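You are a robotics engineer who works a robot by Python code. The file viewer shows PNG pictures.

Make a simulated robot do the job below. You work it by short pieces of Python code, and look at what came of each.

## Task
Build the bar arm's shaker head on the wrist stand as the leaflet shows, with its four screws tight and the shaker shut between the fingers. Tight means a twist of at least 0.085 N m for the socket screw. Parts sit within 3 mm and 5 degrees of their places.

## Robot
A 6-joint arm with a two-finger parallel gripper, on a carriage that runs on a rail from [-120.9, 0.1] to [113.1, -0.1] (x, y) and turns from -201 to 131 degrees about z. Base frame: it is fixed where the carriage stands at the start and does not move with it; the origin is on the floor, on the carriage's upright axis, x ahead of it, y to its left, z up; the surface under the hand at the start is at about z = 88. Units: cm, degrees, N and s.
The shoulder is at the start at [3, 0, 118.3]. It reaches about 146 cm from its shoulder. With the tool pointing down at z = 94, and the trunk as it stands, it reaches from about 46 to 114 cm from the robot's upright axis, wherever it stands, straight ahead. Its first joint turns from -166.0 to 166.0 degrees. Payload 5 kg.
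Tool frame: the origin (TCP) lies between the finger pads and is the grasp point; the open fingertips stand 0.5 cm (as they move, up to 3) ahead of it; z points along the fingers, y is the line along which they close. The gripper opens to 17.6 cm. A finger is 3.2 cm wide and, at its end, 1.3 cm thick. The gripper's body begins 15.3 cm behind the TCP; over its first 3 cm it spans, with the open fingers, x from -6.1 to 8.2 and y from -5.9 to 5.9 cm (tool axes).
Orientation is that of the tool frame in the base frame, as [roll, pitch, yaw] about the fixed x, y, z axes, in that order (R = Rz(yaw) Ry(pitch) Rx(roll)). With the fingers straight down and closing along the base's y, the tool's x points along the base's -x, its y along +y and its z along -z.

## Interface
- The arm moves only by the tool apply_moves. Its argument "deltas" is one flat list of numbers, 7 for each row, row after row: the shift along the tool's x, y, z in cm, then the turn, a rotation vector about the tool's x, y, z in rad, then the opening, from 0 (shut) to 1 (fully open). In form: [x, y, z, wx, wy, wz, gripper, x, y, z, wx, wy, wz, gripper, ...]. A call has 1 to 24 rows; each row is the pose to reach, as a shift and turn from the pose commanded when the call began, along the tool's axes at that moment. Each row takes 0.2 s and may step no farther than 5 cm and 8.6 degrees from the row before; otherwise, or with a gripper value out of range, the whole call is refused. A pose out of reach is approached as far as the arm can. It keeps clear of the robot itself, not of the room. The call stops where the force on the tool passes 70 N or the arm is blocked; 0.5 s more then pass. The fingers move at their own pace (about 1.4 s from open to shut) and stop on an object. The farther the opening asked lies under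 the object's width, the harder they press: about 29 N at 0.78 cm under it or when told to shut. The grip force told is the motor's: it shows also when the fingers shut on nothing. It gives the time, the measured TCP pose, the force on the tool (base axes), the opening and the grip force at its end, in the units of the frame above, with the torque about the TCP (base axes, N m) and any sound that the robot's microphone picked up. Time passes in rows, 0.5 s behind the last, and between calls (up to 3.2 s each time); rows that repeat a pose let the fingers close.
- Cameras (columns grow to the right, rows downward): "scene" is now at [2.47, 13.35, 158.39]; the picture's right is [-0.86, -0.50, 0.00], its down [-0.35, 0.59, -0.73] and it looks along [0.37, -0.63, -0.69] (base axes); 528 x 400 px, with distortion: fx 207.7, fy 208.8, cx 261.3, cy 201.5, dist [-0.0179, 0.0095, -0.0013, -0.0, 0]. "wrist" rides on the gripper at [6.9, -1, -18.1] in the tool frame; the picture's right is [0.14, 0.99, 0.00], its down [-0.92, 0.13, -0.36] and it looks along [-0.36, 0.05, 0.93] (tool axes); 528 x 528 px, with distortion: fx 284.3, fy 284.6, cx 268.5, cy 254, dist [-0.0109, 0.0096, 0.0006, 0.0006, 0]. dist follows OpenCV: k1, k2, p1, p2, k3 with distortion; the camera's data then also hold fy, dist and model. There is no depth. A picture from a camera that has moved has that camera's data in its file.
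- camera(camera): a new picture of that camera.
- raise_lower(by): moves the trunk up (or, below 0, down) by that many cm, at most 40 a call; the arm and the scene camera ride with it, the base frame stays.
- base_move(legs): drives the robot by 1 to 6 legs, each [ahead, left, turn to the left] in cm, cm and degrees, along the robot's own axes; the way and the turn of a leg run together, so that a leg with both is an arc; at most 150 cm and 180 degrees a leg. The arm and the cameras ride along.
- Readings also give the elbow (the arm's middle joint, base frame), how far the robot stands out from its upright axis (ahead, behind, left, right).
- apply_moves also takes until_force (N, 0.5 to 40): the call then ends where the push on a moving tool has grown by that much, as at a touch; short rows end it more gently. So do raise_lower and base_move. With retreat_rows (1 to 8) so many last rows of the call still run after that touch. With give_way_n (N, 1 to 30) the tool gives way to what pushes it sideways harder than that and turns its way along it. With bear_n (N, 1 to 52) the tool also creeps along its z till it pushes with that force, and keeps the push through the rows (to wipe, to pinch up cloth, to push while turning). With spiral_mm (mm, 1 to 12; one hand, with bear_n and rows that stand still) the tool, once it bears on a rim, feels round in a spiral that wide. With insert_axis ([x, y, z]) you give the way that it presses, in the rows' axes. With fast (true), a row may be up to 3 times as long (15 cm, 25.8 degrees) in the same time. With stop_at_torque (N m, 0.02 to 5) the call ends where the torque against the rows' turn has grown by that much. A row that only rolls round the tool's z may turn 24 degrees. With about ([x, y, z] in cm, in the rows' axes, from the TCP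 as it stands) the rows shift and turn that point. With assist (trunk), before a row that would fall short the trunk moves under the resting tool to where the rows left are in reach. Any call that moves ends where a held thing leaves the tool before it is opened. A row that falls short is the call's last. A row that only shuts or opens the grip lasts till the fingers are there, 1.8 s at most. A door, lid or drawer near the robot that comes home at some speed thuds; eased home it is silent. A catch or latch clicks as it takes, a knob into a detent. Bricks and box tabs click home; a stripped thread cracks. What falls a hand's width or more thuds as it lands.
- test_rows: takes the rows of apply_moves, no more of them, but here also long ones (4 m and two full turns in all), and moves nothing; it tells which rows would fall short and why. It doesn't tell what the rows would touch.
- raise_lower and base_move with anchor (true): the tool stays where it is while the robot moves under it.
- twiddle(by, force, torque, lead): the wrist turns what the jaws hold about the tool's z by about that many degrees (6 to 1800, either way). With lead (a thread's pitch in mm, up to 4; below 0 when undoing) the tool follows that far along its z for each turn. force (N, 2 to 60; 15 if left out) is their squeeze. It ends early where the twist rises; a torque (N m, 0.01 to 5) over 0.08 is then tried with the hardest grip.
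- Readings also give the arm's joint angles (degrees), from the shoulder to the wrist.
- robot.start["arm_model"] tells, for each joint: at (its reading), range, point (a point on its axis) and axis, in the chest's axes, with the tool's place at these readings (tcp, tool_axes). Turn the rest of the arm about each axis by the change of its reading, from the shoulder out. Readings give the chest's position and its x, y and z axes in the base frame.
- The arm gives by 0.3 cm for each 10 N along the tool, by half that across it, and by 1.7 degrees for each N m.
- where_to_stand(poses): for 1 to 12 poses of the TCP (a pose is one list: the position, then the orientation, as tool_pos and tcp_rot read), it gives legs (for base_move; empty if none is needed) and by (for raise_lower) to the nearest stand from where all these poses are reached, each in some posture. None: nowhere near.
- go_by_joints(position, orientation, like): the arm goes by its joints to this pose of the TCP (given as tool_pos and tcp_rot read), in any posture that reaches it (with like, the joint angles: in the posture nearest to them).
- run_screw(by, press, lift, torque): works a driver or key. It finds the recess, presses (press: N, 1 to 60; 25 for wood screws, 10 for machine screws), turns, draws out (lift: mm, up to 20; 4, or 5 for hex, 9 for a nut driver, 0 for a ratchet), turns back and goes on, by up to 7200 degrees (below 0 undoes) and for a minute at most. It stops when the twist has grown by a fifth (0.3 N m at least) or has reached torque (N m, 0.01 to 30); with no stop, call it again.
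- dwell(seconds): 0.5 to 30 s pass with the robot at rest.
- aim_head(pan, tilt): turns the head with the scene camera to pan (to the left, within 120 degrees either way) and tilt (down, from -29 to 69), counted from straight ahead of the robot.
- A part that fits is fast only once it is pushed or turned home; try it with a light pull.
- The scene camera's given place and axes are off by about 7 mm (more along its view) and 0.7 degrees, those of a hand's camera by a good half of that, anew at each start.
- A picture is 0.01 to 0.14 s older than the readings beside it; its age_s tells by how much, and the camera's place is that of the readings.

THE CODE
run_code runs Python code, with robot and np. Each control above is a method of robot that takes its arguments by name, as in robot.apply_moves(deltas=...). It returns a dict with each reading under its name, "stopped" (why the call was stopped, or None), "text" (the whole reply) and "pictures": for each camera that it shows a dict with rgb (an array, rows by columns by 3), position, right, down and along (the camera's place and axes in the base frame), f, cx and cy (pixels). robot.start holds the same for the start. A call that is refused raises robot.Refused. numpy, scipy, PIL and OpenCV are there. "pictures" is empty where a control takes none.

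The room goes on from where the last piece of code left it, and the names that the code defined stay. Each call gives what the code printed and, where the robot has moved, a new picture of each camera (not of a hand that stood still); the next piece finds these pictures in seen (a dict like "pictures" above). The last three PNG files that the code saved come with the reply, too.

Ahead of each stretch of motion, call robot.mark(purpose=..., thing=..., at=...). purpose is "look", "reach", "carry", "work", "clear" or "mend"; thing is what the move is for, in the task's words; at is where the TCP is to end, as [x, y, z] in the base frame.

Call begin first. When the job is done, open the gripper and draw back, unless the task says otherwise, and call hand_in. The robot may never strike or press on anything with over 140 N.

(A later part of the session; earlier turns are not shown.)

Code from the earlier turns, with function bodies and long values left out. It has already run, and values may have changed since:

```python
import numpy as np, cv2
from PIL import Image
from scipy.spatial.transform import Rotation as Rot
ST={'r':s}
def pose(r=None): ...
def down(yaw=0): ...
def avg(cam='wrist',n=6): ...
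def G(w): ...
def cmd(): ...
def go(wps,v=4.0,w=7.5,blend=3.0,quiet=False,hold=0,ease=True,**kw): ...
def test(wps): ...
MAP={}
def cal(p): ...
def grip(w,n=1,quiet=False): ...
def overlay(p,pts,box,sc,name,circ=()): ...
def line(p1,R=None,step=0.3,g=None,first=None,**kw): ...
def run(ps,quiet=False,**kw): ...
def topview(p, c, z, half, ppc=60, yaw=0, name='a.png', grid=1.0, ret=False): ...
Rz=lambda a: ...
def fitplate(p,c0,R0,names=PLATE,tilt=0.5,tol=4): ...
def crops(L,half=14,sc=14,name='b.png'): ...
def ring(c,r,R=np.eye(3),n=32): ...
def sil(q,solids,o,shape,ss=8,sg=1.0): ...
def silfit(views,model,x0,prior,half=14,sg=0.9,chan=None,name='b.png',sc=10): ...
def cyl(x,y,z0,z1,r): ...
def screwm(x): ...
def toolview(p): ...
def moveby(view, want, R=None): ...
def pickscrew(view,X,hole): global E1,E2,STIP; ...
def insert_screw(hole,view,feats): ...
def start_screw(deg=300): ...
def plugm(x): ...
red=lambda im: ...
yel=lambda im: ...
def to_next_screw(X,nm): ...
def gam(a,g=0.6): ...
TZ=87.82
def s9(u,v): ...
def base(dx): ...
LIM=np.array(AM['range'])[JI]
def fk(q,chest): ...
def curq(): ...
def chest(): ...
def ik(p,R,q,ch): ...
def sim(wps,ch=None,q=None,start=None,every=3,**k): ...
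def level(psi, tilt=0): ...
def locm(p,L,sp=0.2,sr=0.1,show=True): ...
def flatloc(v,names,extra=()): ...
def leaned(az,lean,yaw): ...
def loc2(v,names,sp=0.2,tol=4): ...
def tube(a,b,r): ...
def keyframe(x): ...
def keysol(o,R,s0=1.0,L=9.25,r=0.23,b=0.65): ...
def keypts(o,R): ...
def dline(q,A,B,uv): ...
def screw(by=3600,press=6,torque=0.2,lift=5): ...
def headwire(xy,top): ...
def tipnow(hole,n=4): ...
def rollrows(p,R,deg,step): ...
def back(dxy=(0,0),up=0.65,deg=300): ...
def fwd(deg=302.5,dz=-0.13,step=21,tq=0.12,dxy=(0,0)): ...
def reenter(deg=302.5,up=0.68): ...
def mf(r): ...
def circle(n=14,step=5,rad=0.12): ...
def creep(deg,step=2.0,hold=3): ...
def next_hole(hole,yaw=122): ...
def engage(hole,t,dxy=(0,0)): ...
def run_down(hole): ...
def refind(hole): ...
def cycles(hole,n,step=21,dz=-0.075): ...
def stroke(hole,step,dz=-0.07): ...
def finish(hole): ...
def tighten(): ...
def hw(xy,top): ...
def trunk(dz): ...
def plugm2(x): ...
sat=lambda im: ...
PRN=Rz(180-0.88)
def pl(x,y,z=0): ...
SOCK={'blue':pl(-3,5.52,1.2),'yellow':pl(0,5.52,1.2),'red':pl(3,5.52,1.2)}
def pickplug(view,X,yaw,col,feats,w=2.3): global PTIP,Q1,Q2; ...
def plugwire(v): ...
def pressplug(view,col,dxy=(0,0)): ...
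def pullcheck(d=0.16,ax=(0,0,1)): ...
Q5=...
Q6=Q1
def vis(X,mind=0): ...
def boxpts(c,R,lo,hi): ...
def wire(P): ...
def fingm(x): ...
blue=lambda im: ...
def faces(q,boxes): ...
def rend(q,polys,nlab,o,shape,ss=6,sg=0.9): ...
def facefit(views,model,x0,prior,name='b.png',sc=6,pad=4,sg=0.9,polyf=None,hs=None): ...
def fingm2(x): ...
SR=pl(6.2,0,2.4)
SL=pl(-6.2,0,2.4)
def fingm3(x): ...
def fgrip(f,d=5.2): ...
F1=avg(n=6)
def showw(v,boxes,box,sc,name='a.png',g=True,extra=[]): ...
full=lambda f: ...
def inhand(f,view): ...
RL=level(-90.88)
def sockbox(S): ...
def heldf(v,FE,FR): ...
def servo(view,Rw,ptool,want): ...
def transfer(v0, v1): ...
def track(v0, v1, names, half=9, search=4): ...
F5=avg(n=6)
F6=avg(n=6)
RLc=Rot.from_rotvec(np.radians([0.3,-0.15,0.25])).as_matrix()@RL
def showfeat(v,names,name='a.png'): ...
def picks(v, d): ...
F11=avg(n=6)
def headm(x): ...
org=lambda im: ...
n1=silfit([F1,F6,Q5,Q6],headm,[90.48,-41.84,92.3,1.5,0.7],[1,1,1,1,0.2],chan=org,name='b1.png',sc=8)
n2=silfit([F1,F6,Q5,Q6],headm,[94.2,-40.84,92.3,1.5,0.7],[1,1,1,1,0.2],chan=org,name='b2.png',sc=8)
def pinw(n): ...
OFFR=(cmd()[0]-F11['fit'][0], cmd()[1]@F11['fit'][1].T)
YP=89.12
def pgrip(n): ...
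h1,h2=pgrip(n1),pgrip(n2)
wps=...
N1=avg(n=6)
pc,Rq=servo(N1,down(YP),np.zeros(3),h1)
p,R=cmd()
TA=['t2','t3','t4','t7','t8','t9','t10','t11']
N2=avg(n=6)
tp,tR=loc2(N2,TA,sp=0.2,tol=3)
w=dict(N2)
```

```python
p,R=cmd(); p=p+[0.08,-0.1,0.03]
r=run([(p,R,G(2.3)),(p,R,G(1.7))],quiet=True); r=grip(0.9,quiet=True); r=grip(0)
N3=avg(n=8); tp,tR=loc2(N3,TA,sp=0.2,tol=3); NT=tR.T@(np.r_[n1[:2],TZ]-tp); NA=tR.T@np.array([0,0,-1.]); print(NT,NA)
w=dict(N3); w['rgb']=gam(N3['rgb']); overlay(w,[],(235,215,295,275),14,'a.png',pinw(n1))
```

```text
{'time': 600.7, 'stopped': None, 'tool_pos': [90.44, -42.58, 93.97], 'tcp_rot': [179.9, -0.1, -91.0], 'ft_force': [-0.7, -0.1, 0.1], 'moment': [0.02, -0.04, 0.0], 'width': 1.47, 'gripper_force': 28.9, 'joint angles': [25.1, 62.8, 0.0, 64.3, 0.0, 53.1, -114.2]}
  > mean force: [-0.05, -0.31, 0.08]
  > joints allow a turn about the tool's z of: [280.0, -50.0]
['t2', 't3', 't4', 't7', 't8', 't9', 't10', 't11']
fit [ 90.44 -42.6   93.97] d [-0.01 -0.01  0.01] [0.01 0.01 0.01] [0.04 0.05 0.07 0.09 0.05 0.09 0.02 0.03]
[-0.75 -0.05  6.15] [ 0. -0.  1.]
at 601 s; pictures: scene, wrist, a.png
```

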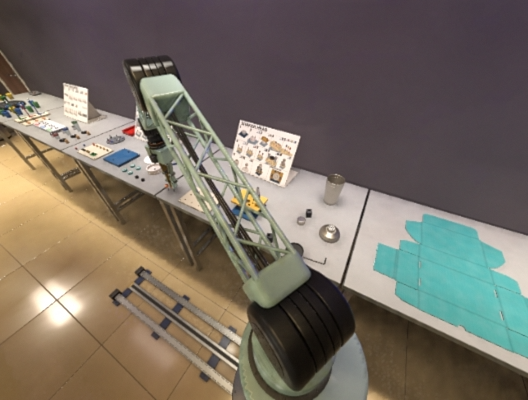

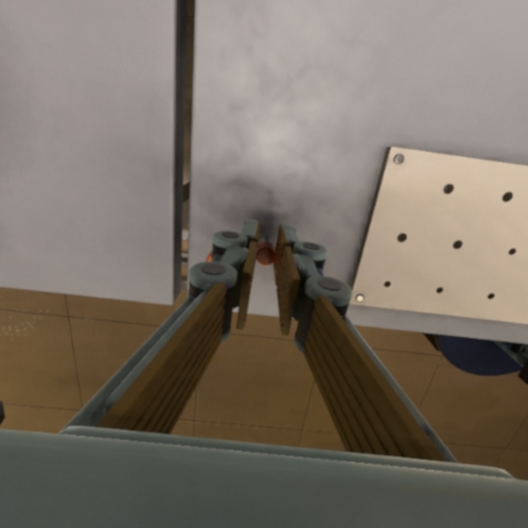

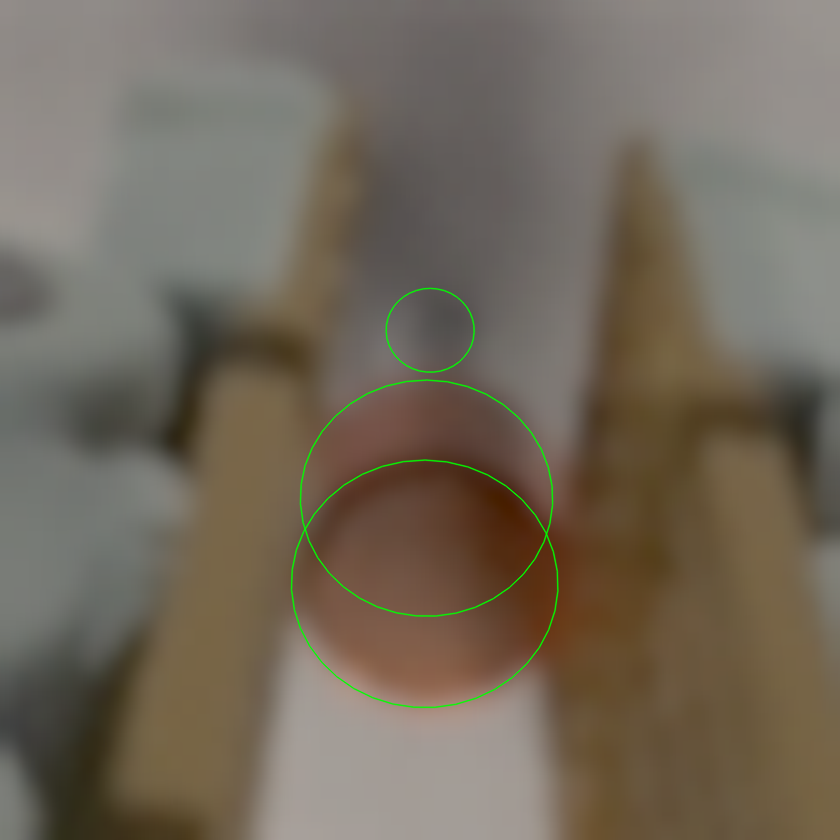

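```python
NT[1]=0; FW=-PRN[:,1]; print(FW,LIM)
tL=MAP['cL']+0.6*FW-RL@NT; tR_=MAP['cR']+0.6*FW-RL@NT; print(tL,tR_)
p,R=cmd()
for t in [tL,tR_]:
    wps=[(p+[0,0,5],R,0),(t+[6,1.5,2.5],level(-91,5),0),(t+[0,1.2,0.2],RL,0),(t,RL,0)]
    sim(wps,v=3.2,w=5.5,blend=1.6,every=4); 
print(test([(p+[0,0,5],R,0),(tL+[6,1.5,2.5],level(-91,5),0),(tL,RL,0),(tR_+[0,1.5,0],RL,0),(tR_,RL,0)]))
```

```text
[ 0.02  1.   -0.  ] [[-164.  164.]
 [ -84.  118.]
 [   2.  147.]
 [-164.  164.]
 [-115.  115.]
 [-172.  172.]]
[ 50.77 -42.53  95.75] [ 38.37 -42.34  95.75]
0 [ 90.4 -42.6  95.7] [  25.   62.   65.    0.   53. -114.] step 1 
4 [ 84.1 -42.3  98.9] [ 21.  53.  83. -23.  40. -93.] step 9 
8 [ 75.5 -41.9  98.7] [ 16.  50. 102. -69.  39. -45.] step 12 
12 [ 66.9 -41.5  98.5] [ 11.  54. 115. -93.  58. -13.] step 6 
16 [ 58.4 -41.1  98.3] [  8.  64. 122. -98.  82.   7.] step 6 
20 [ 50.8 -42.5  95.7] [ 10.  72. 127. -99.  93.  19.] step 1 
max step 12.501787696883582
0 [ 90.4 -42.6  95.7] [  25.   62.   65.    0.   53. -114.] step 1 
4 [ 81.7 -42.3  98.9] [ 22.  52.  87. -25.  38. -92.] step 10 
8 [ 70.  -41.8  98.7] [ 17.  48. 109. -76.  37. -38.] step 13 
12 [ 58.3 -41.4  98.5] [  12.   52.  126. -100.   59.   -2.] step 7 
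16 [ 46.6 -40.9  98.3] [  10.   66.  136. -101.   85.   22.] step 6 
20 [ 38.4 -42.3  95.7] [  13.   77.  139. -100.   97.   36.] step 1 
max step 14.422926453964216
every row is in reach
{'stopped': None, 'text': 'every row is in reach', 'every row is in reach': '', 'pictures': {}}
at 601 s; pictures: scene, wrist
```

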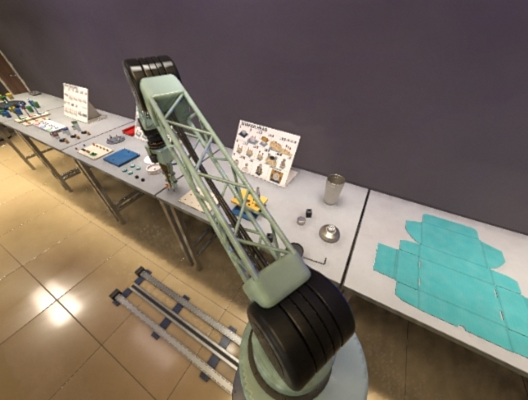

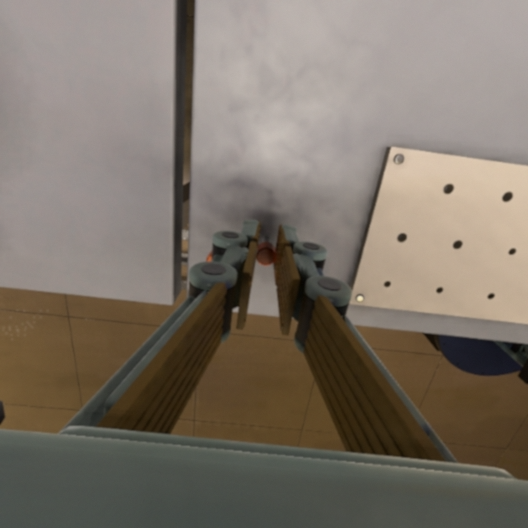

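```python
robot.mark(purpose='carry',thing='first lock pin',at=[50.7,-46.1,95.75])
p,R=cmd(); t=tL+0.2*FW+np.array([-0.12,-0.42,0.25])
r=go([(p+[0,0,5],R,0),(t+[6,1.5,2.5],level(-91,5),0),(t+[0,1.2,0.2],RLc,0),(t,RLc,0)],v=3.2,w=5.5,blend=1.6)
N4=avg(n=8); transfer(F5,N4)
def circ3(c,ax,r):
    ax=np.array(ax,float); ax/=np.linalg.norm(ax); u=np.cross(ax,[1,0.1,0.2]); u/=np.linalg.norm(u); w=np.cross(ax,u); a=np.linspace(0,2*np.pi,40)[:,None]
    return np.array(c)+r*(np.cos(a)*u+np.sin(a)*w)
def heldpin(v):
    tp,tR=v['fit']; ax=tR@NA; c=tp+tR@NT
    return [circ3(c,ax,0.27),circ3(c-3.0*ax,ax,0.7),circ3(c-4.3*ax,ax,0.7)]
MAP['b3t']=MAP['b3']; 
showfeat(N4,['cR','pFR','pFRb','t1','t5','tb1','b3','b2'],name='b.png')
showw(N4,sockbox(SL),(225,200,305,300),10,extra=heldpin(N4)+[circ3(MAP['cL'],FW,0.3)])
```

```text
{'time': 605.4, 'stopped': None, 'tool_pos': [50.8, -42.5, 96.12], 'tcp_rot': [156.6, -89.5, -67.5], 'ft_force': [0.3, 0.4, 0.4], 'moment': [0.04, 0.0, 0.01], 'width': 1.47, 'gripper_force': 28.1, 'joint angles': [10.2, 71.8, 0.0, 127.1, -99.1, 92.6, 18.4]}
  > joints allow a turn about the tool's z of: [150.0, -190.0]
cR [178 168]
pFR [509 171]
pFRb [846 171]
t1 [1179  173]
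t5 [169 504]
tb1 [509 508]
b3 [849 504]
b2 [1181  510]
at 605 s; pictures: scene, wrist, b.png, a.png
```

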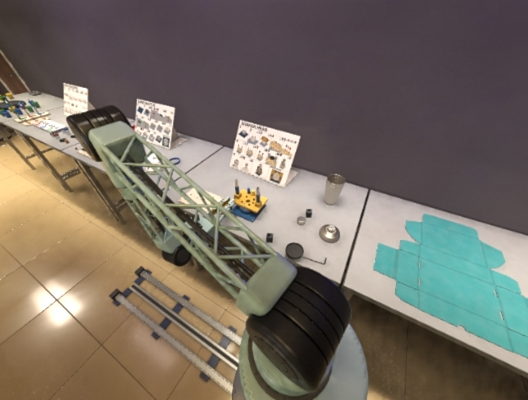

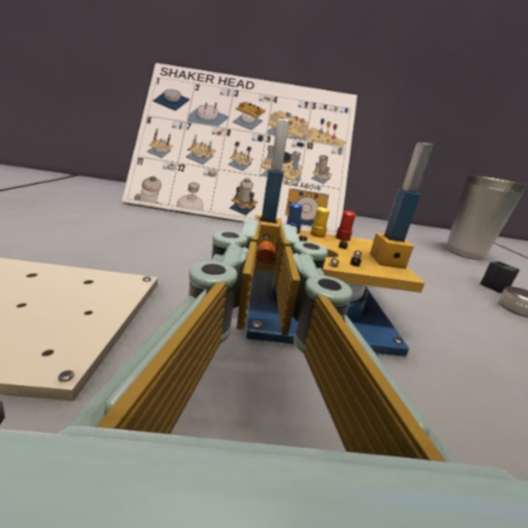

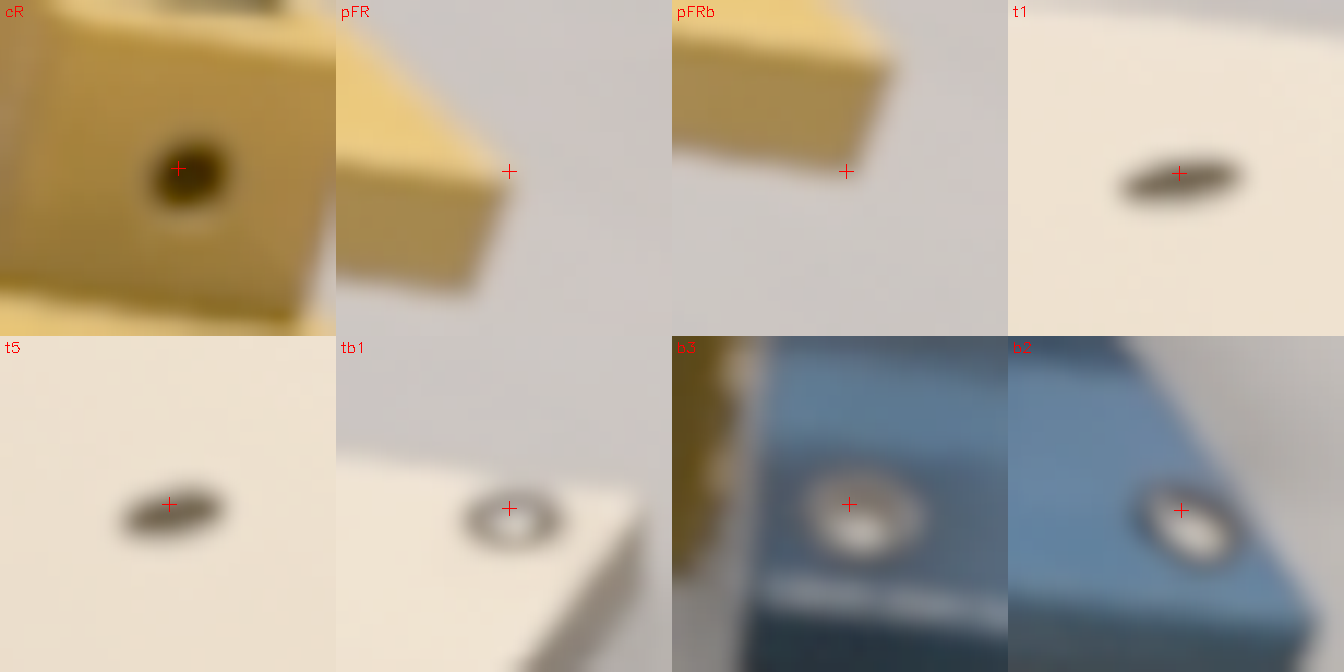

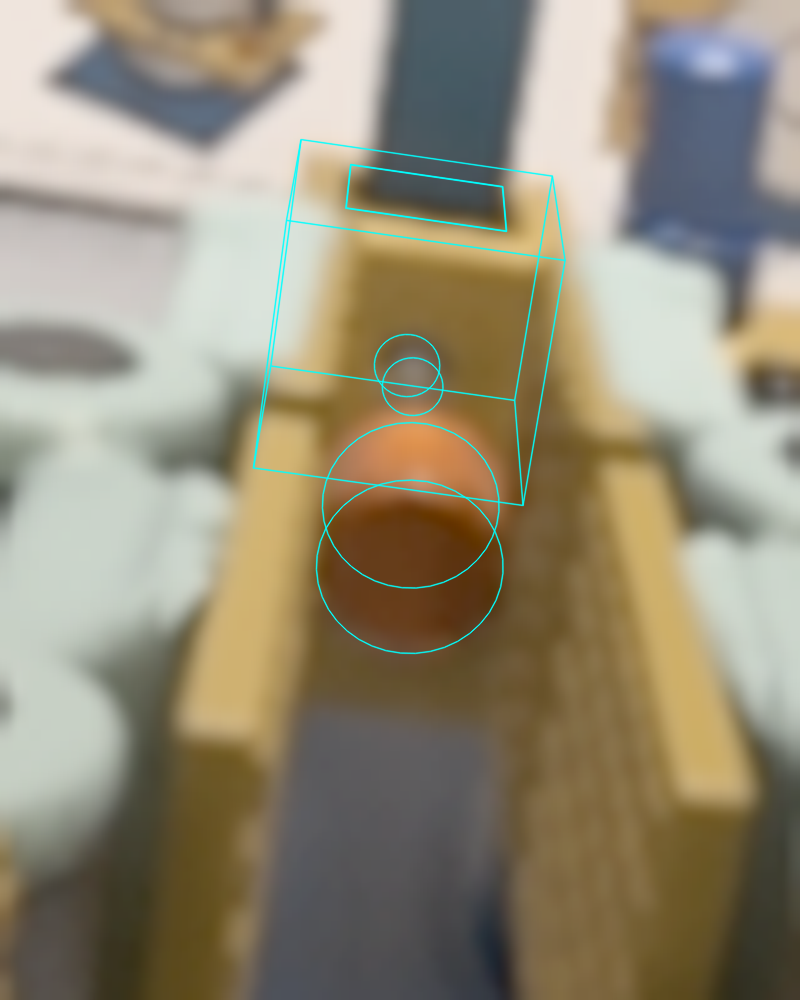

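```python
Lq=picks(N4,{'cR':(189-178,176-168),'pFR':(517-509,187-171),'pFRb':(855-846,181-171),'t1':(1181-1179,183-173),'t5':(173-169,514-504),'tb1':(514-509,521-508),'b3':(862-849,517-504),'b2':(1191-1181,525-510)})
tp,tR=locm(N4,Lq,sp=0.4,sr=0.15); print('tip',tp+tR@NT,'cL',MAP['cL'],np.degrees(Rot.from_matrix(tR@RL.T).as_rotvec()))
def zoom(v,box,sc,lo=1,hi=99):
    a=v['rgb'][box[1]:box[3],box[0]:box[2]].astype(float); l,h=np.percentile(a,[lo,hi]); a=(((a-l)/(h-l)).clip(0,1)**0.7*255).astype(np.uint8)
    return np.array(Image.fromarray(a).resize((a.shape[1]*sc,a.shape[0]*sc),Image.LANCZOS))
N4b=avg(n=20); N4b['fit']=N4['fit']
b=(252,226,282,270)
Image.fromarray(np.hstack([zoom(N3,b,16),zoom(N4b,b,16)])).save('b.png')
showw(N4b,[],b,16,extra=heldpin(N4)+[circ3(MAP['cL'],FW,0.3)])
```

```text
fit [ 50.82 -42.39  95.92] d [ 0.05  0.11 -0.17] [-0.07  0.07 -0.1 ] [0.34 0.34 0.23 0.07 0.21 0.27 0.31 0.16]
tip [ 50.71 -48.53  95.13] cL [ 50.67 -49.28  95.  ] [ 0.4   0.23 -0.1 ]
at 605 s; pictures: b.png, a.png
```

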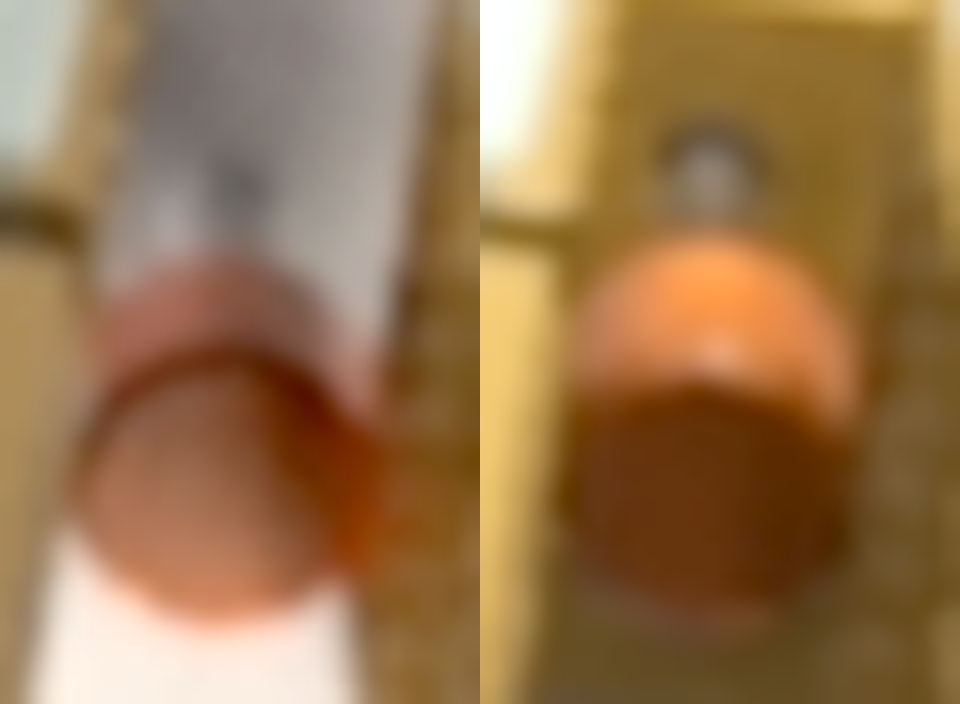

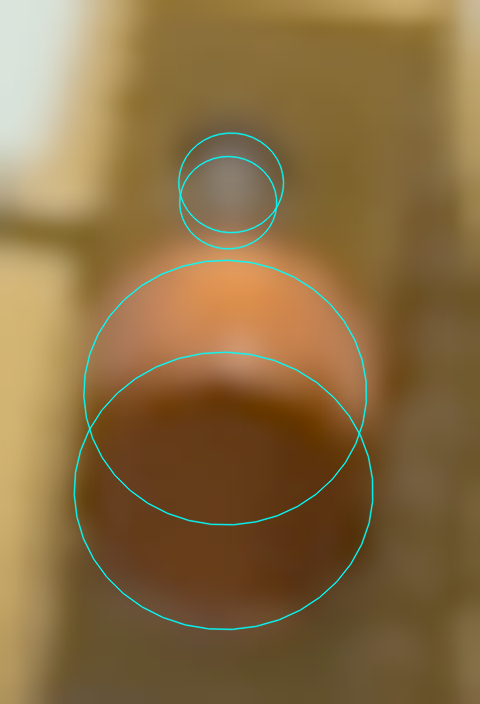

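```python
pc,Rq=servo(N4,RL,NT,MAP['cL']+0.25*FW)
r=go([(pc,Rq,0)],v=0.5,w=2)
N5=avg(n=12); transfer(N4,N5); LF=['cR','pFR','pFRb','t1','t5','tb1','b3','b2','t2','t4']
tp,tR=locm(N5,track(N4,N5,LF,half=7),sp=0.4,sr=0.15); print('tip',tp+tR@NT,'cL',MAP['cL'],np.degrees(Rot.from_matrix(tR@RL.T).as_rotvec()))
showw(N5,[],b,16,extra=heldpin(N5)+[circ3(MAP['cL'],FW,0.3)])
```

```text
{'time': 606.1, 'stopped': None, 'tool_pos': [50.67, -43.05, 96.0], 'tcp_rot': [-138.8, -89.9, -132.2], 'ft_force': [0.3, 0.7, 0.2], 'moment': [0.04, 0.01, 0.01], 'width': 1.47, 'gripper_force': 28.8, 'joint angles': [10.6, 72.2, 0.0, 126.8, -99.4, 93.1, 18.8]}
  > joints allow a turn about the tool's z of: [150.0, -190.0]
['cR', 'pFR', 'pFRb', 't1', 't5', 'tb1', 'b2', 't2', 't4']
fit [ 50.72 -42.81  95.78] d [ 0.05  0.22 -0.13] [0.01 0.04 0.05] [0.1  0.05 0.18 0.05 0.18 0.13 0.12 0.03 0.08]
tip [ 50.62 -48.96  95.03] cL [ 50.67 -49.28  95.  ] [ 0.07 -0.07 -0.02]
at 606 s; pictures: scene, wrist, a.png
```

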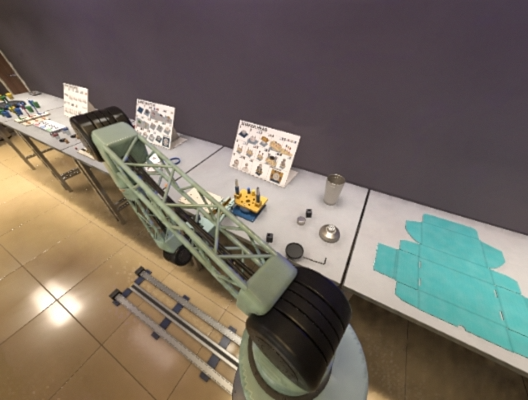

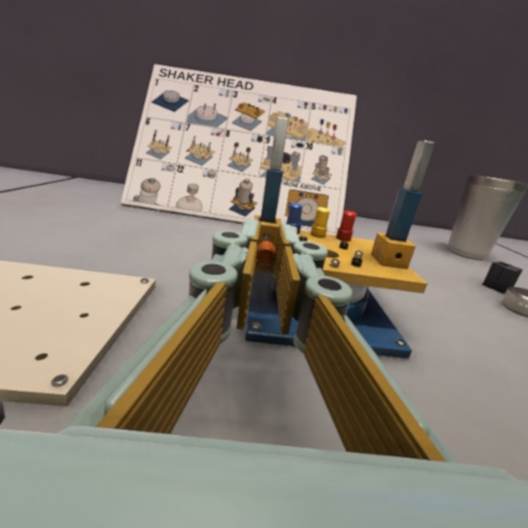

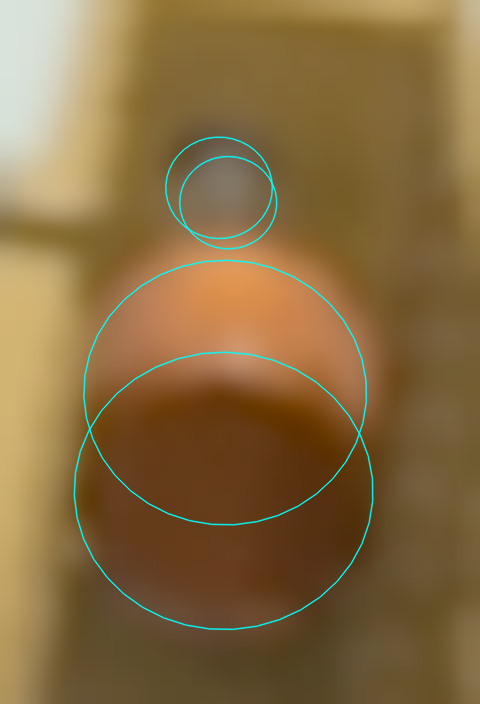

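```python
robot.mark(purpose='work',thing='first lock pin',at=[50.7,-46.1,95.75])
p,R=cmd(); p0=pose()[0]; d=np.array([0.04,0,-0.03])
r=line(p+d-3.9*FW,step=0.2,first=p+d-0.1*FW,until_force=7)
print(pose()[0]-p0)
N6=avg(n=8); transfer(N5,N6)
tp,tR=locm(N6,track(N5,N6,LF,half=7),sp=0.4,sr=0.15); print('tip',tp+tR@NT,'cL',MAP['cL'],np.degrees(Rot.from_matrix(tR@RL.T).as_rotvec()))
showw(N6,[],(240,210,295,275),12,extra=heldpin(N6)+[circ3(MAP['cL'],FW,0.3)])
```

```text
{'time': 610.6, 'stopped': "stopped in row 20: the force on the tool changed by as much as was asked; the commanded pose now lies on the row's line, as far along as the tool got", 'tool_pos': [50.72, -46.33, 95.98], 'tcp_rot': [-140.7, -89.9, -130.0], 'ft_force': [-0.8, 0.2, -0.4], 'moment': [0.02, 0.0, 0.0], 'width': 1.47, 'gripper_force': 28.1, 'joint angles': [14.2, 72.1, 0.0, 126.0, -102.8, 94.1, 17.7]}
  > joints allow a turn about the tool's z of: [150.0, -190.0]
  > stopped in row 20: the force on the tool changed by as much as was asked; the commanded pose now lies on the row's line, as far along as the tool got
[ 0.05 -3.28 -0.02]
['cR', 'pFR', 'pFRb', 't1', 't5', 'tb1', 'b2']
fit [ 50.7  -46.1   95.73] d [-0.04  0.2  -0.19] [-0.11 -0.03 -0.04] [0.12 0.21 0.18 0.12 0.01 0.15 0.15]
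tip [ 50.61 -52.24  94.97] cL [ 50.67 -49.28  95.  ] [ 0.02 -0.08  0.05]
at 611 s; pictures: scene, wrist, a.png
```

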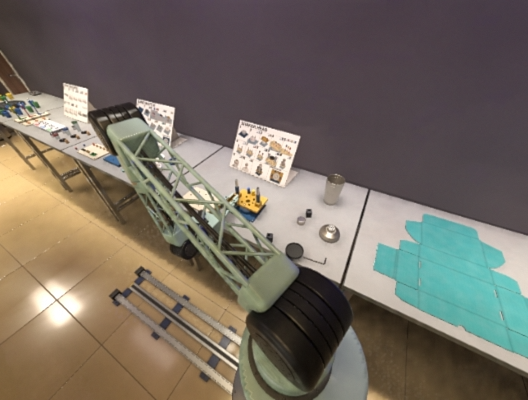

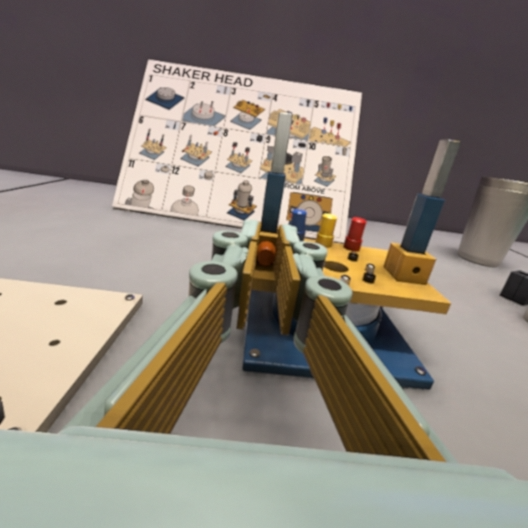

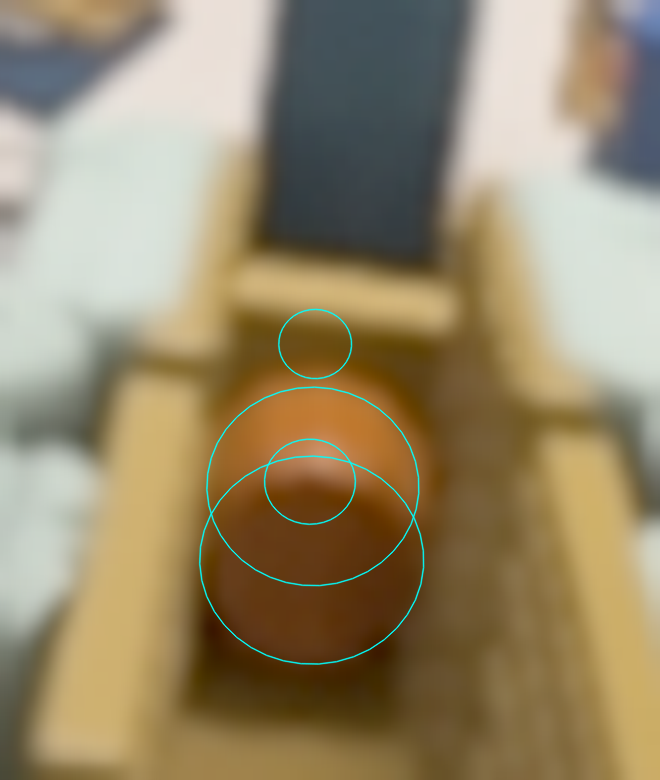

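```python
p,R=cmd(); p0=pose()[0]
r=line(p-0.8*FW,step=0.1,until_force=13); print(pose()[0]-p0)
f=pullcheck(0.16,FW)
```

```text
{'time': 612.4, 'stopped': "stopped in row 7: the force on the tool changed by as much as was asked; the commanded pose now lies on the row's line, as far along as the tool got", 'tool_pos': [50.69, -46.36, 95.99], 'tcp_rot': [-132.5, -89.9, -138.5], 'ft_force': [-0.1, 1.0, 0.7], 'moment': [0.04, -0.02, -0.02], 'width': 1.47, 'gripper_force': 28.5, 'joint angles': [14.2, 72.1, 0.0, 126.1, -102.9, 94.1, 17.7]}
  > joints allow a turn about the tool's z of: [150.0, -190.0]
  > stopped in row 7: the force on the tool changed by as much as was asked; the commanded pose now lies on the row's line, as far along as the tool got
[-0.03 -0.03  0.01]
pull [ 0.29 -0.16 -0.3 ] [-0.02  0.19 -0.01]
at 613 s; pictures: scene, wrist
```

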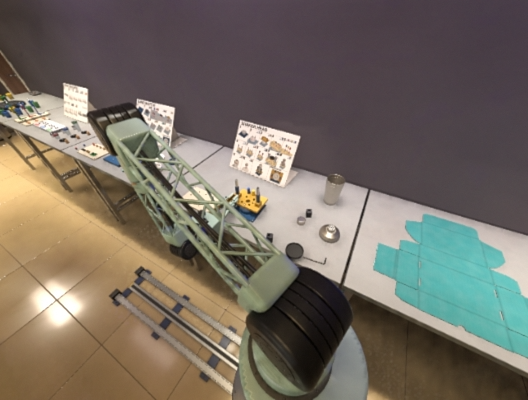

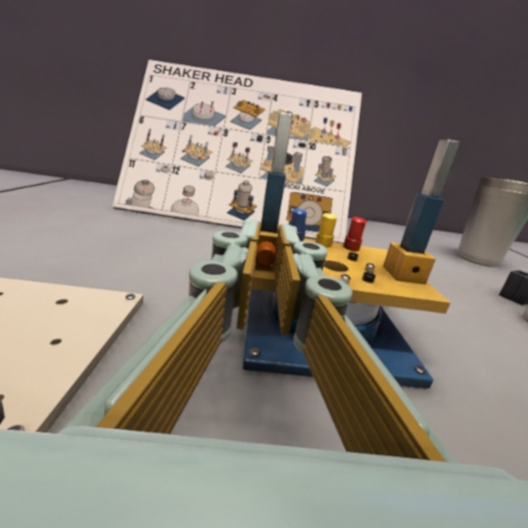

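```python
p,R=cmd(); pa=pose()[0]
r=run([(p,R,G(2.2))],quiet=True)
r=run([(p+0.8*FW,R,G(2.2)),(p+1.5*FW,R,G(2.2)),(p+1.5*FW,R,0)],quiet=True)
print(ST['r']['width'])
p,R=cmd(); p0=pose()[0]
r=line(p-1.8*FW,step=0.15,until_force=26); print(pose()[0]-p0, pose()[0]-pa)
N7=avg(n=8); transfer(N6,N7)
tp,tR=locm(N7,track(N6,N7,LF,half=7),sp=0.4,sr=0.15); print('fingertips',tp+tR@[-0.75,0,2.98],'cL',MAP['cL'])
```

```text
0.02
{'time': 618.5, 'stopped': "stopped in row 12: the force on the tool changed by as much as was asked; the commanded pose now lies on the row's line, as far along as the tool got", 'tool_pos': [50.68, -45.25, 95.95], 'tcp_rot': [177.9, -89.6, -88.3], 'ft_force': [1.8, 6.1, -0.6], 'moment': [0.04, -0.02, 0.0], 'width': 0.02, 'gripper_force': 17.7, 'joint angles': [13.0, 72.0, 0.0, 126.5, -102.1, 93.7, 18.1]}
  > joints allow a turn about the tool's z of: [150.0, -190.0]
  > stopped in row 12: the force on the tool changed by as much as was asked; the commanded pose now lies on the row's line, as far along as the tool got
[-0.01 -0.48  0.16] [ 0.01  0.92 -0.03]
['cR', 'pFR', 'pFRb', 't1', 't5', 'tb1', 'b3', 'b2']
fit [ 50.79 -45.04  95.75] d [ 0.08  0.18 -0.17] [-0.02  0.05 -0.08] [0.07 0.08 0.07 0.05 0.14 0.17 0.26 0.08]
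fingertips [ 50.75 -48.01  94.98] cL [ 50.67 -49.28  95.  ]
at 618 s; pictures: scene, wrist
```

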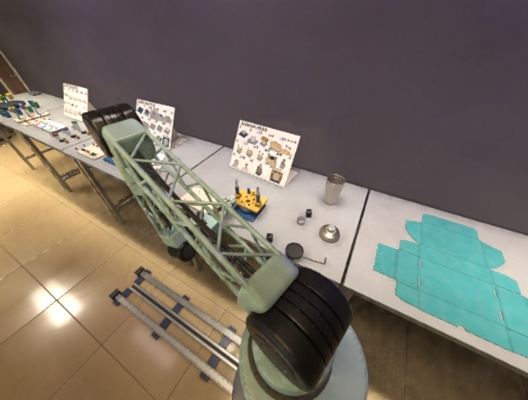

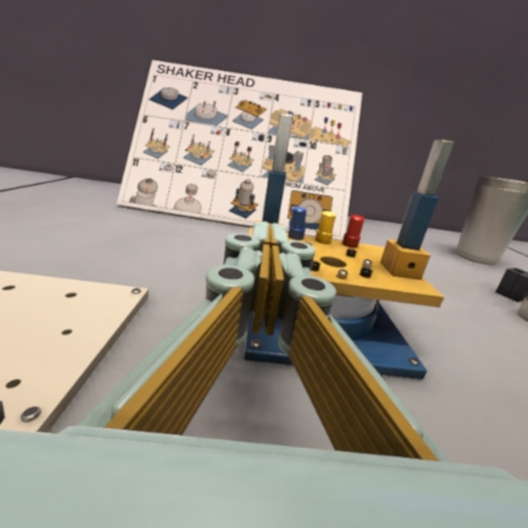

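```python
robot.mark(purpose='reach',thing='second lock pin',at=h2.round(1).tolist())
p,R=cmd()
wps=[(p+[0,2.5,0.3],R,G(0.5)),(p+[7,3.2,3.5],level(-91,8),G(1.5)),(h2+[-0.1,0,6.0],down(YP),G(2.3)),(h2+[-0.1,0,2.3],down(YP),G(2.3))]
r=go(wps,v=3.3,w=6,blend=1.5)
N8=avg(n=6); tp,tR=loc2(N8,TA,sp=0.2,tol=4); print(tR.T@(np.r_[n2[:2],91.5]-tp))
w=dict(N8); w['rgb']=gam(N8['rgb']); overlay(w,[],(220,200,310,290),9,'a.png',pinw(n2))
```

```text
{'time': 623.0, 'stopped': None, 'tool_pos': [94.15, -41.85, 96.26], 'tcp_rot': [179.7, 0.0, -91.1], 'ft_force': [-0.4, 0.4, 0.2], 'moment': [-0.05, -0.05, -0.02], 'width': 2.29, 'gripper_force': 0.1, 'joint angles': [23.8, 64.6, 0.0, 56.5, -0.2, 59.2, -112.6]}
  > joints allow a turn about the tool's z of: [280.0, -60.0]
['t3', 't7', 't8', 't9', 't10', 't11']
fit [ 94.1  -41.94  96.42] d [-0.05 -0.07  0.09] [-0.02  0.01 -0.01] [0.04 0.03 0.05 0.08 0.02 0.01]
[-1.07 -0.06  4.92]
at 623 s; pictures: scene, wrist, a.png
```

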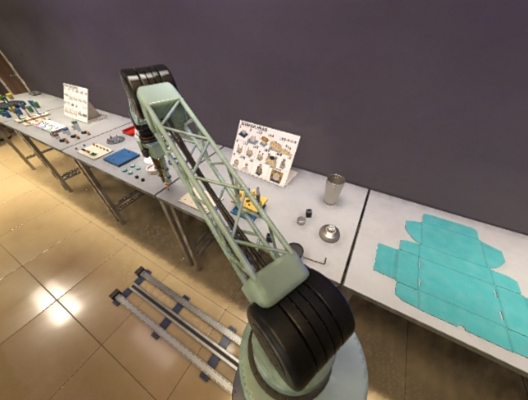

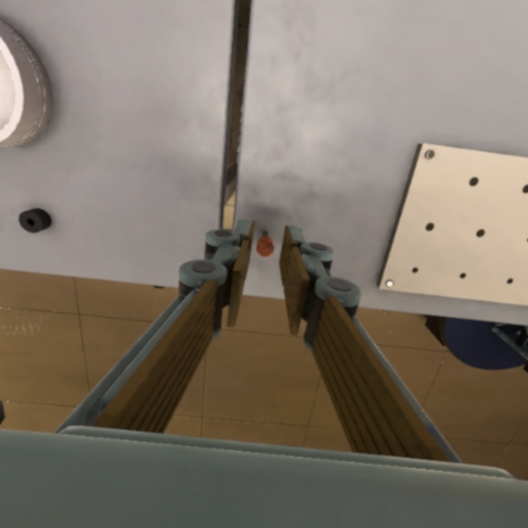

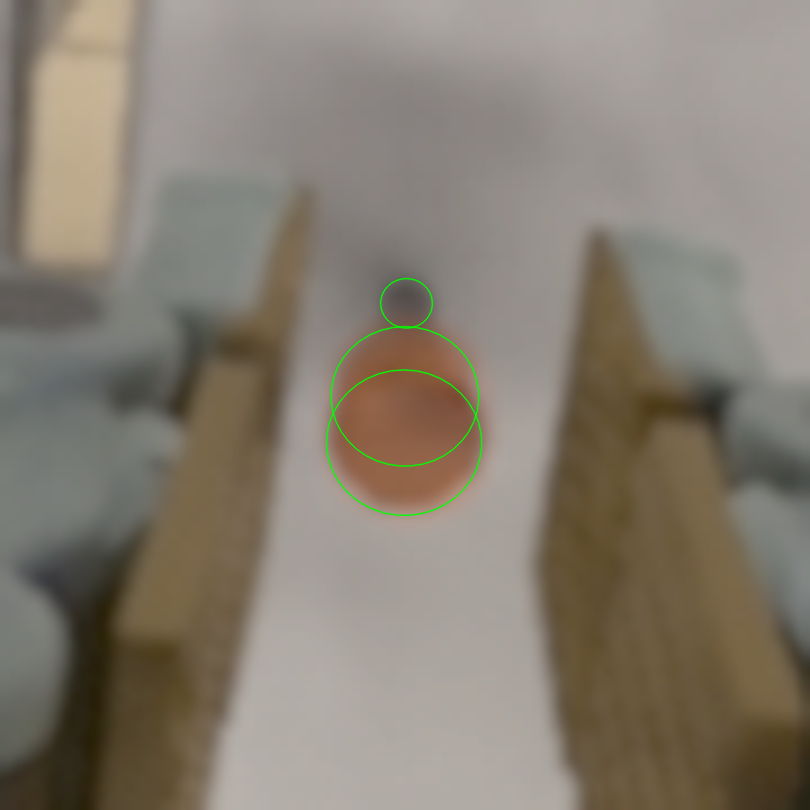

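```python
n2[0]-=0.02; n2[1]-=0.03; h2=pgrip(n2)
pc,Rq=servo(N8,down(YP),np.zeros(3),h2+[0,-0.05,0]); p,R=cmd()
r=go([(np.r_[pc[:2],p[2]-0.5],Rq,None),(pc,Rq,None)],v=0.9,blend=0.3,quiet=True)
N9=avg(n=6); tp,tR=loc2(N9,TA,sp=0.2,tol=3); e=h2+[0,-0.04,0]-tp; print(e)
assert np.abs(e).max()<0.35
p,R=cmd(); p=p+e*0.8
r=run([(p,R,G(2.3)),(p,R,G(1.7))],quiet=True); r=grip(0.9,quiet=True); r=grip(0)
N10=avg(n=8); tp,tR=loc2(N10,TA,sp=0.2,tol=3); NT=tR.T@(np.r_[n2[:2],TZ]-tp); NA=tR.T@np.array([0,0,-1.]); print(NT,NA)
w=dict(N10); w['rgb']=gam(N10['rgb']); overlay(w,[],(235,215,295,275),14,'a.png',pinw(n2))
```

```text
['t3', 't7', 't8', 't9', 't10']
fit [ 94.17 -41.64  94.04] d [ 0.   -0.07  0.11] [0.   0.   0.01] [0.05 0.02 0.05 0.01 0.05]
[-0.04  0.    0.02]
{'time': 626.2, 'stopped': None, 'tool_pos': [94.16, -41.55, 93.99], 'tcp_rot': [-179.8, 0.2, -90.7], 'ft_force': [0.1, 0.0, 0.1], 'moment': [0.03, 0.01, 0.0], 'width': 1.47, 'gripper_force': 28.6, 'joint angles': [23.8, 65.6, 0.0, 57.4, 0.3, 57.0, -113.4]}
  > mean force: [-0.11, 0.05, -0.02]
  > joints allow a turn about the tool's z of: [280.0, -60.0]
['t3', 't7', 't8', 't9', 't10']
fit [ 94.12 -41.67  94.01] d [ 0.   -0.07  0.1 ] [-0.01  0.   -0.01] [0.02 0.06 0.02 0.04 0.13]
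[-0.75  0.01  6.19] [0. 0. 1.]
at 626 s; pictures: scene, wrist, a.png
```

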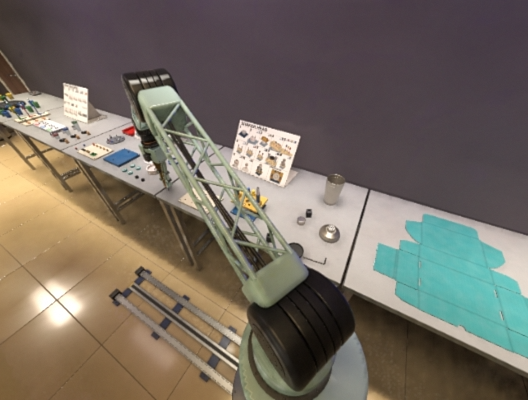

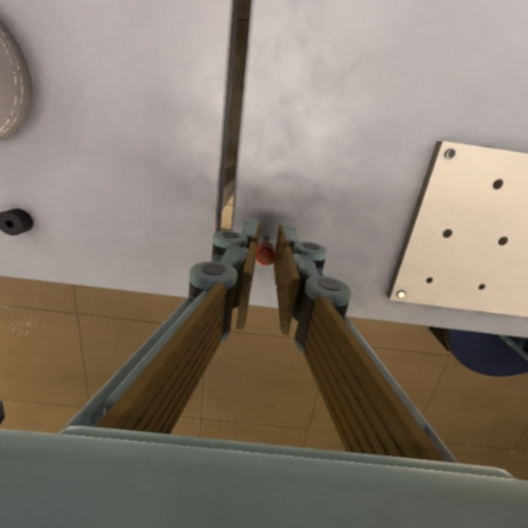

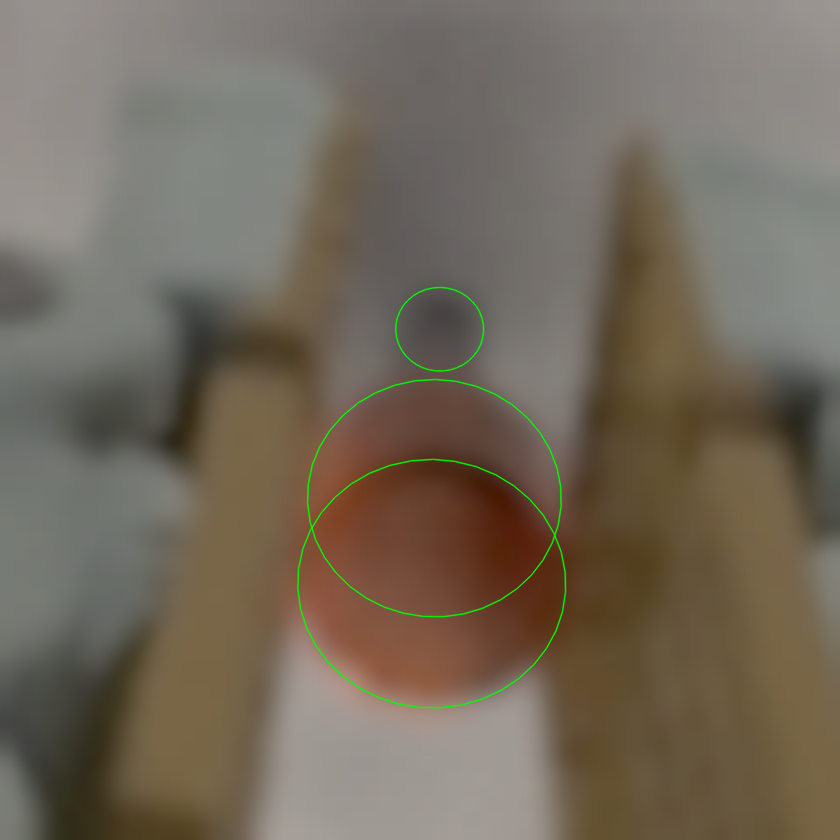

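```python
NT[1]=0; tR_=MAP['cR']+0.6*FW-RL@NT
robot.mark(purpose='carry',thing='second lock pin',at=[38.3,-45.9,95.75])
p,R=cmd(); t=tR_+0.1*FW+np.array([-0.1,-0.5,0.1])
r=go([(p+[0,0,5],R,0),(t+[8,2.8,2.5],level(-91,5),0),(t+[0,1.4,0.2],RL,0),(t,RL,0)],v=3.4,w=5.5,blend=1.6)
N11=avg(n=12); transfer(F11,N11)
showfeat(N11,['cL','pFL','pFLb','t1','t5','tb1','b3','b2'],name='b.png')
showw(N11,sockbox(SR),(225,200,305,300),10,extra=heldpin(N11)+[circ3(MAP['cR'],FW,0.3)])
```

```text
{'time': 631.1, 'stopped': None, 'tool_pos': [38.47, -42.74, 95.98], 'tcp_rot': [33.4, -89.8, 55.4], 'ft_force': [-0.3, -0.3, -0.1], 'moment': [0.01, 0.02, 0.02], 'width': 1.47, 'gripper_force': 28.6, 'joint angles': [13.5, 77.1, 0.0, 139.1, -100.1, 97.5, 35.5]}
  > joints allow a turn about the tool's z of: [130.0, -200.0]
cL [178 178]
pFL [507 175]
pFLb [843 169]
t1 [315 174]
t5 [-1037   509]
tb1 [509 505]
b3 [844 515]
b2 [1178  506]
at 631 s; pictures: scene, wrist, b.png, a.png
```

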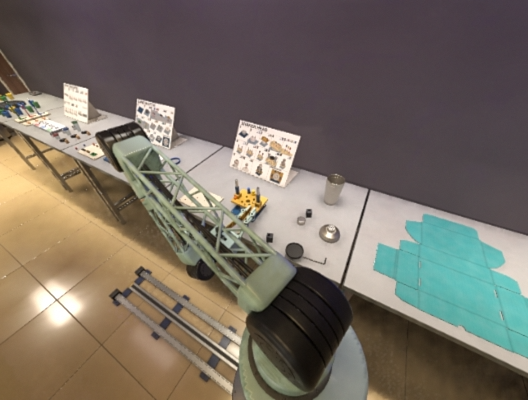

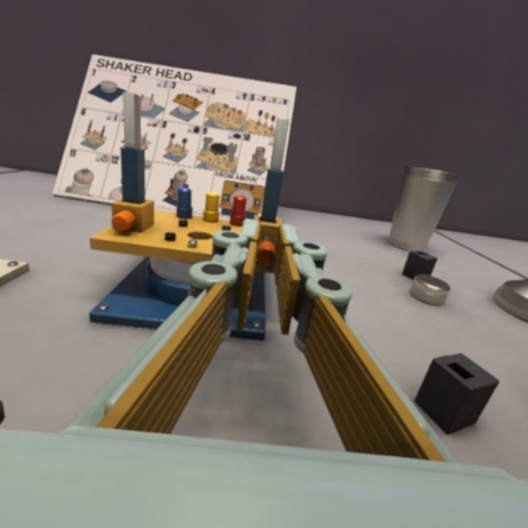

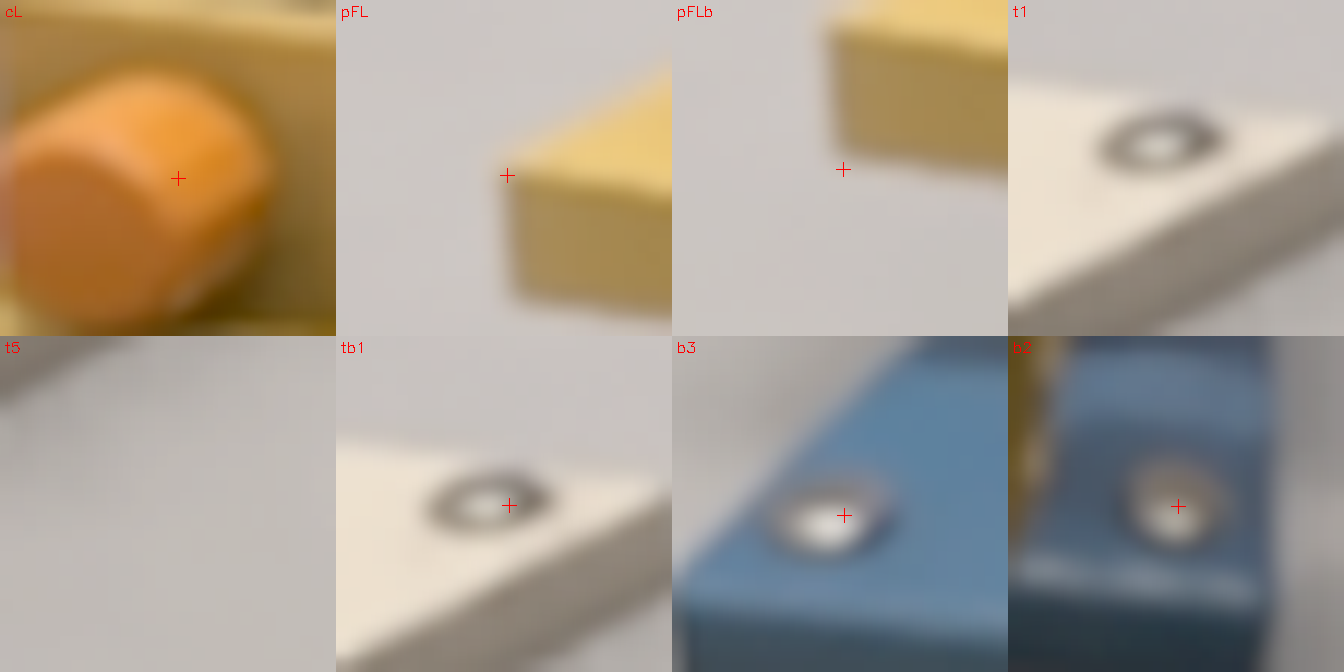

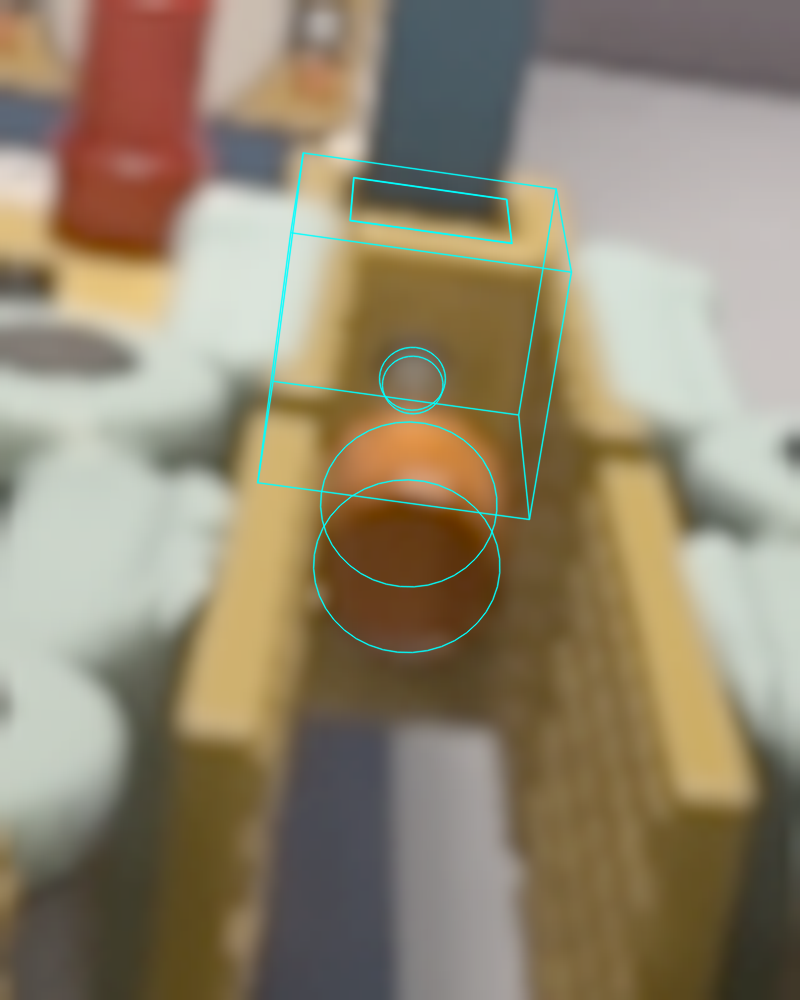

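```python
MAP['plY']=SOCK['yellow']+[0,0,1.97]; MAP['plR']=SOCK['red']+[0,0,1.97]; MAP['hFLt']=np.r_[MAP['hFL'][:2],94.3]; MAP['ctr']=pl(0,0,0); MAP['pinL']=MAP['cL']+1.3*FW
Lq=picks(N11,{'pFL':(502-507,163-175),'pFLb':(836-843,157-169),'tb1':(490-509,503-505),'b3':(833-844,517-515),'b2':(1174-1178,504-506)})
tp,tR=locm(N11,Lq,sp=0.3,sr=0.1); print('tip',tp+tR@NT,'cR',MAP['cR'],np.degrees(Rot.from_matrix(tR@RL.T).as_rotvec()))
showfeat(N11,['pinL','plB','plY','plR','hFLt','dFt','ctr','hBLt'],name='b.png')
showw(N11,sockbox(SR),(245,205,290,270),16,extra=heldpin(N11)+[circ3(MAP['cR'],FW,0.3)])
```

```text
fit [ 38.42 -42.43  95.78] d [-0.    0.28 -0.14] [-0.1   0.04 -0.09] [0.49 0.43 0.47 0.53 0.22]
tip [ 38.28 -48.62  95.06] cR [ 38.27 -49.09  95.  ] [-0.17  0.17 -0.38]
pinL [170 179]
plB [511 168]
plY [840 169]
plR [1178  168]
hFLt [176 510]
dFt [515 509]
ctr [845 510]
hBLt [1182  509]
at 631 s; pictures: b.png, a.png
```

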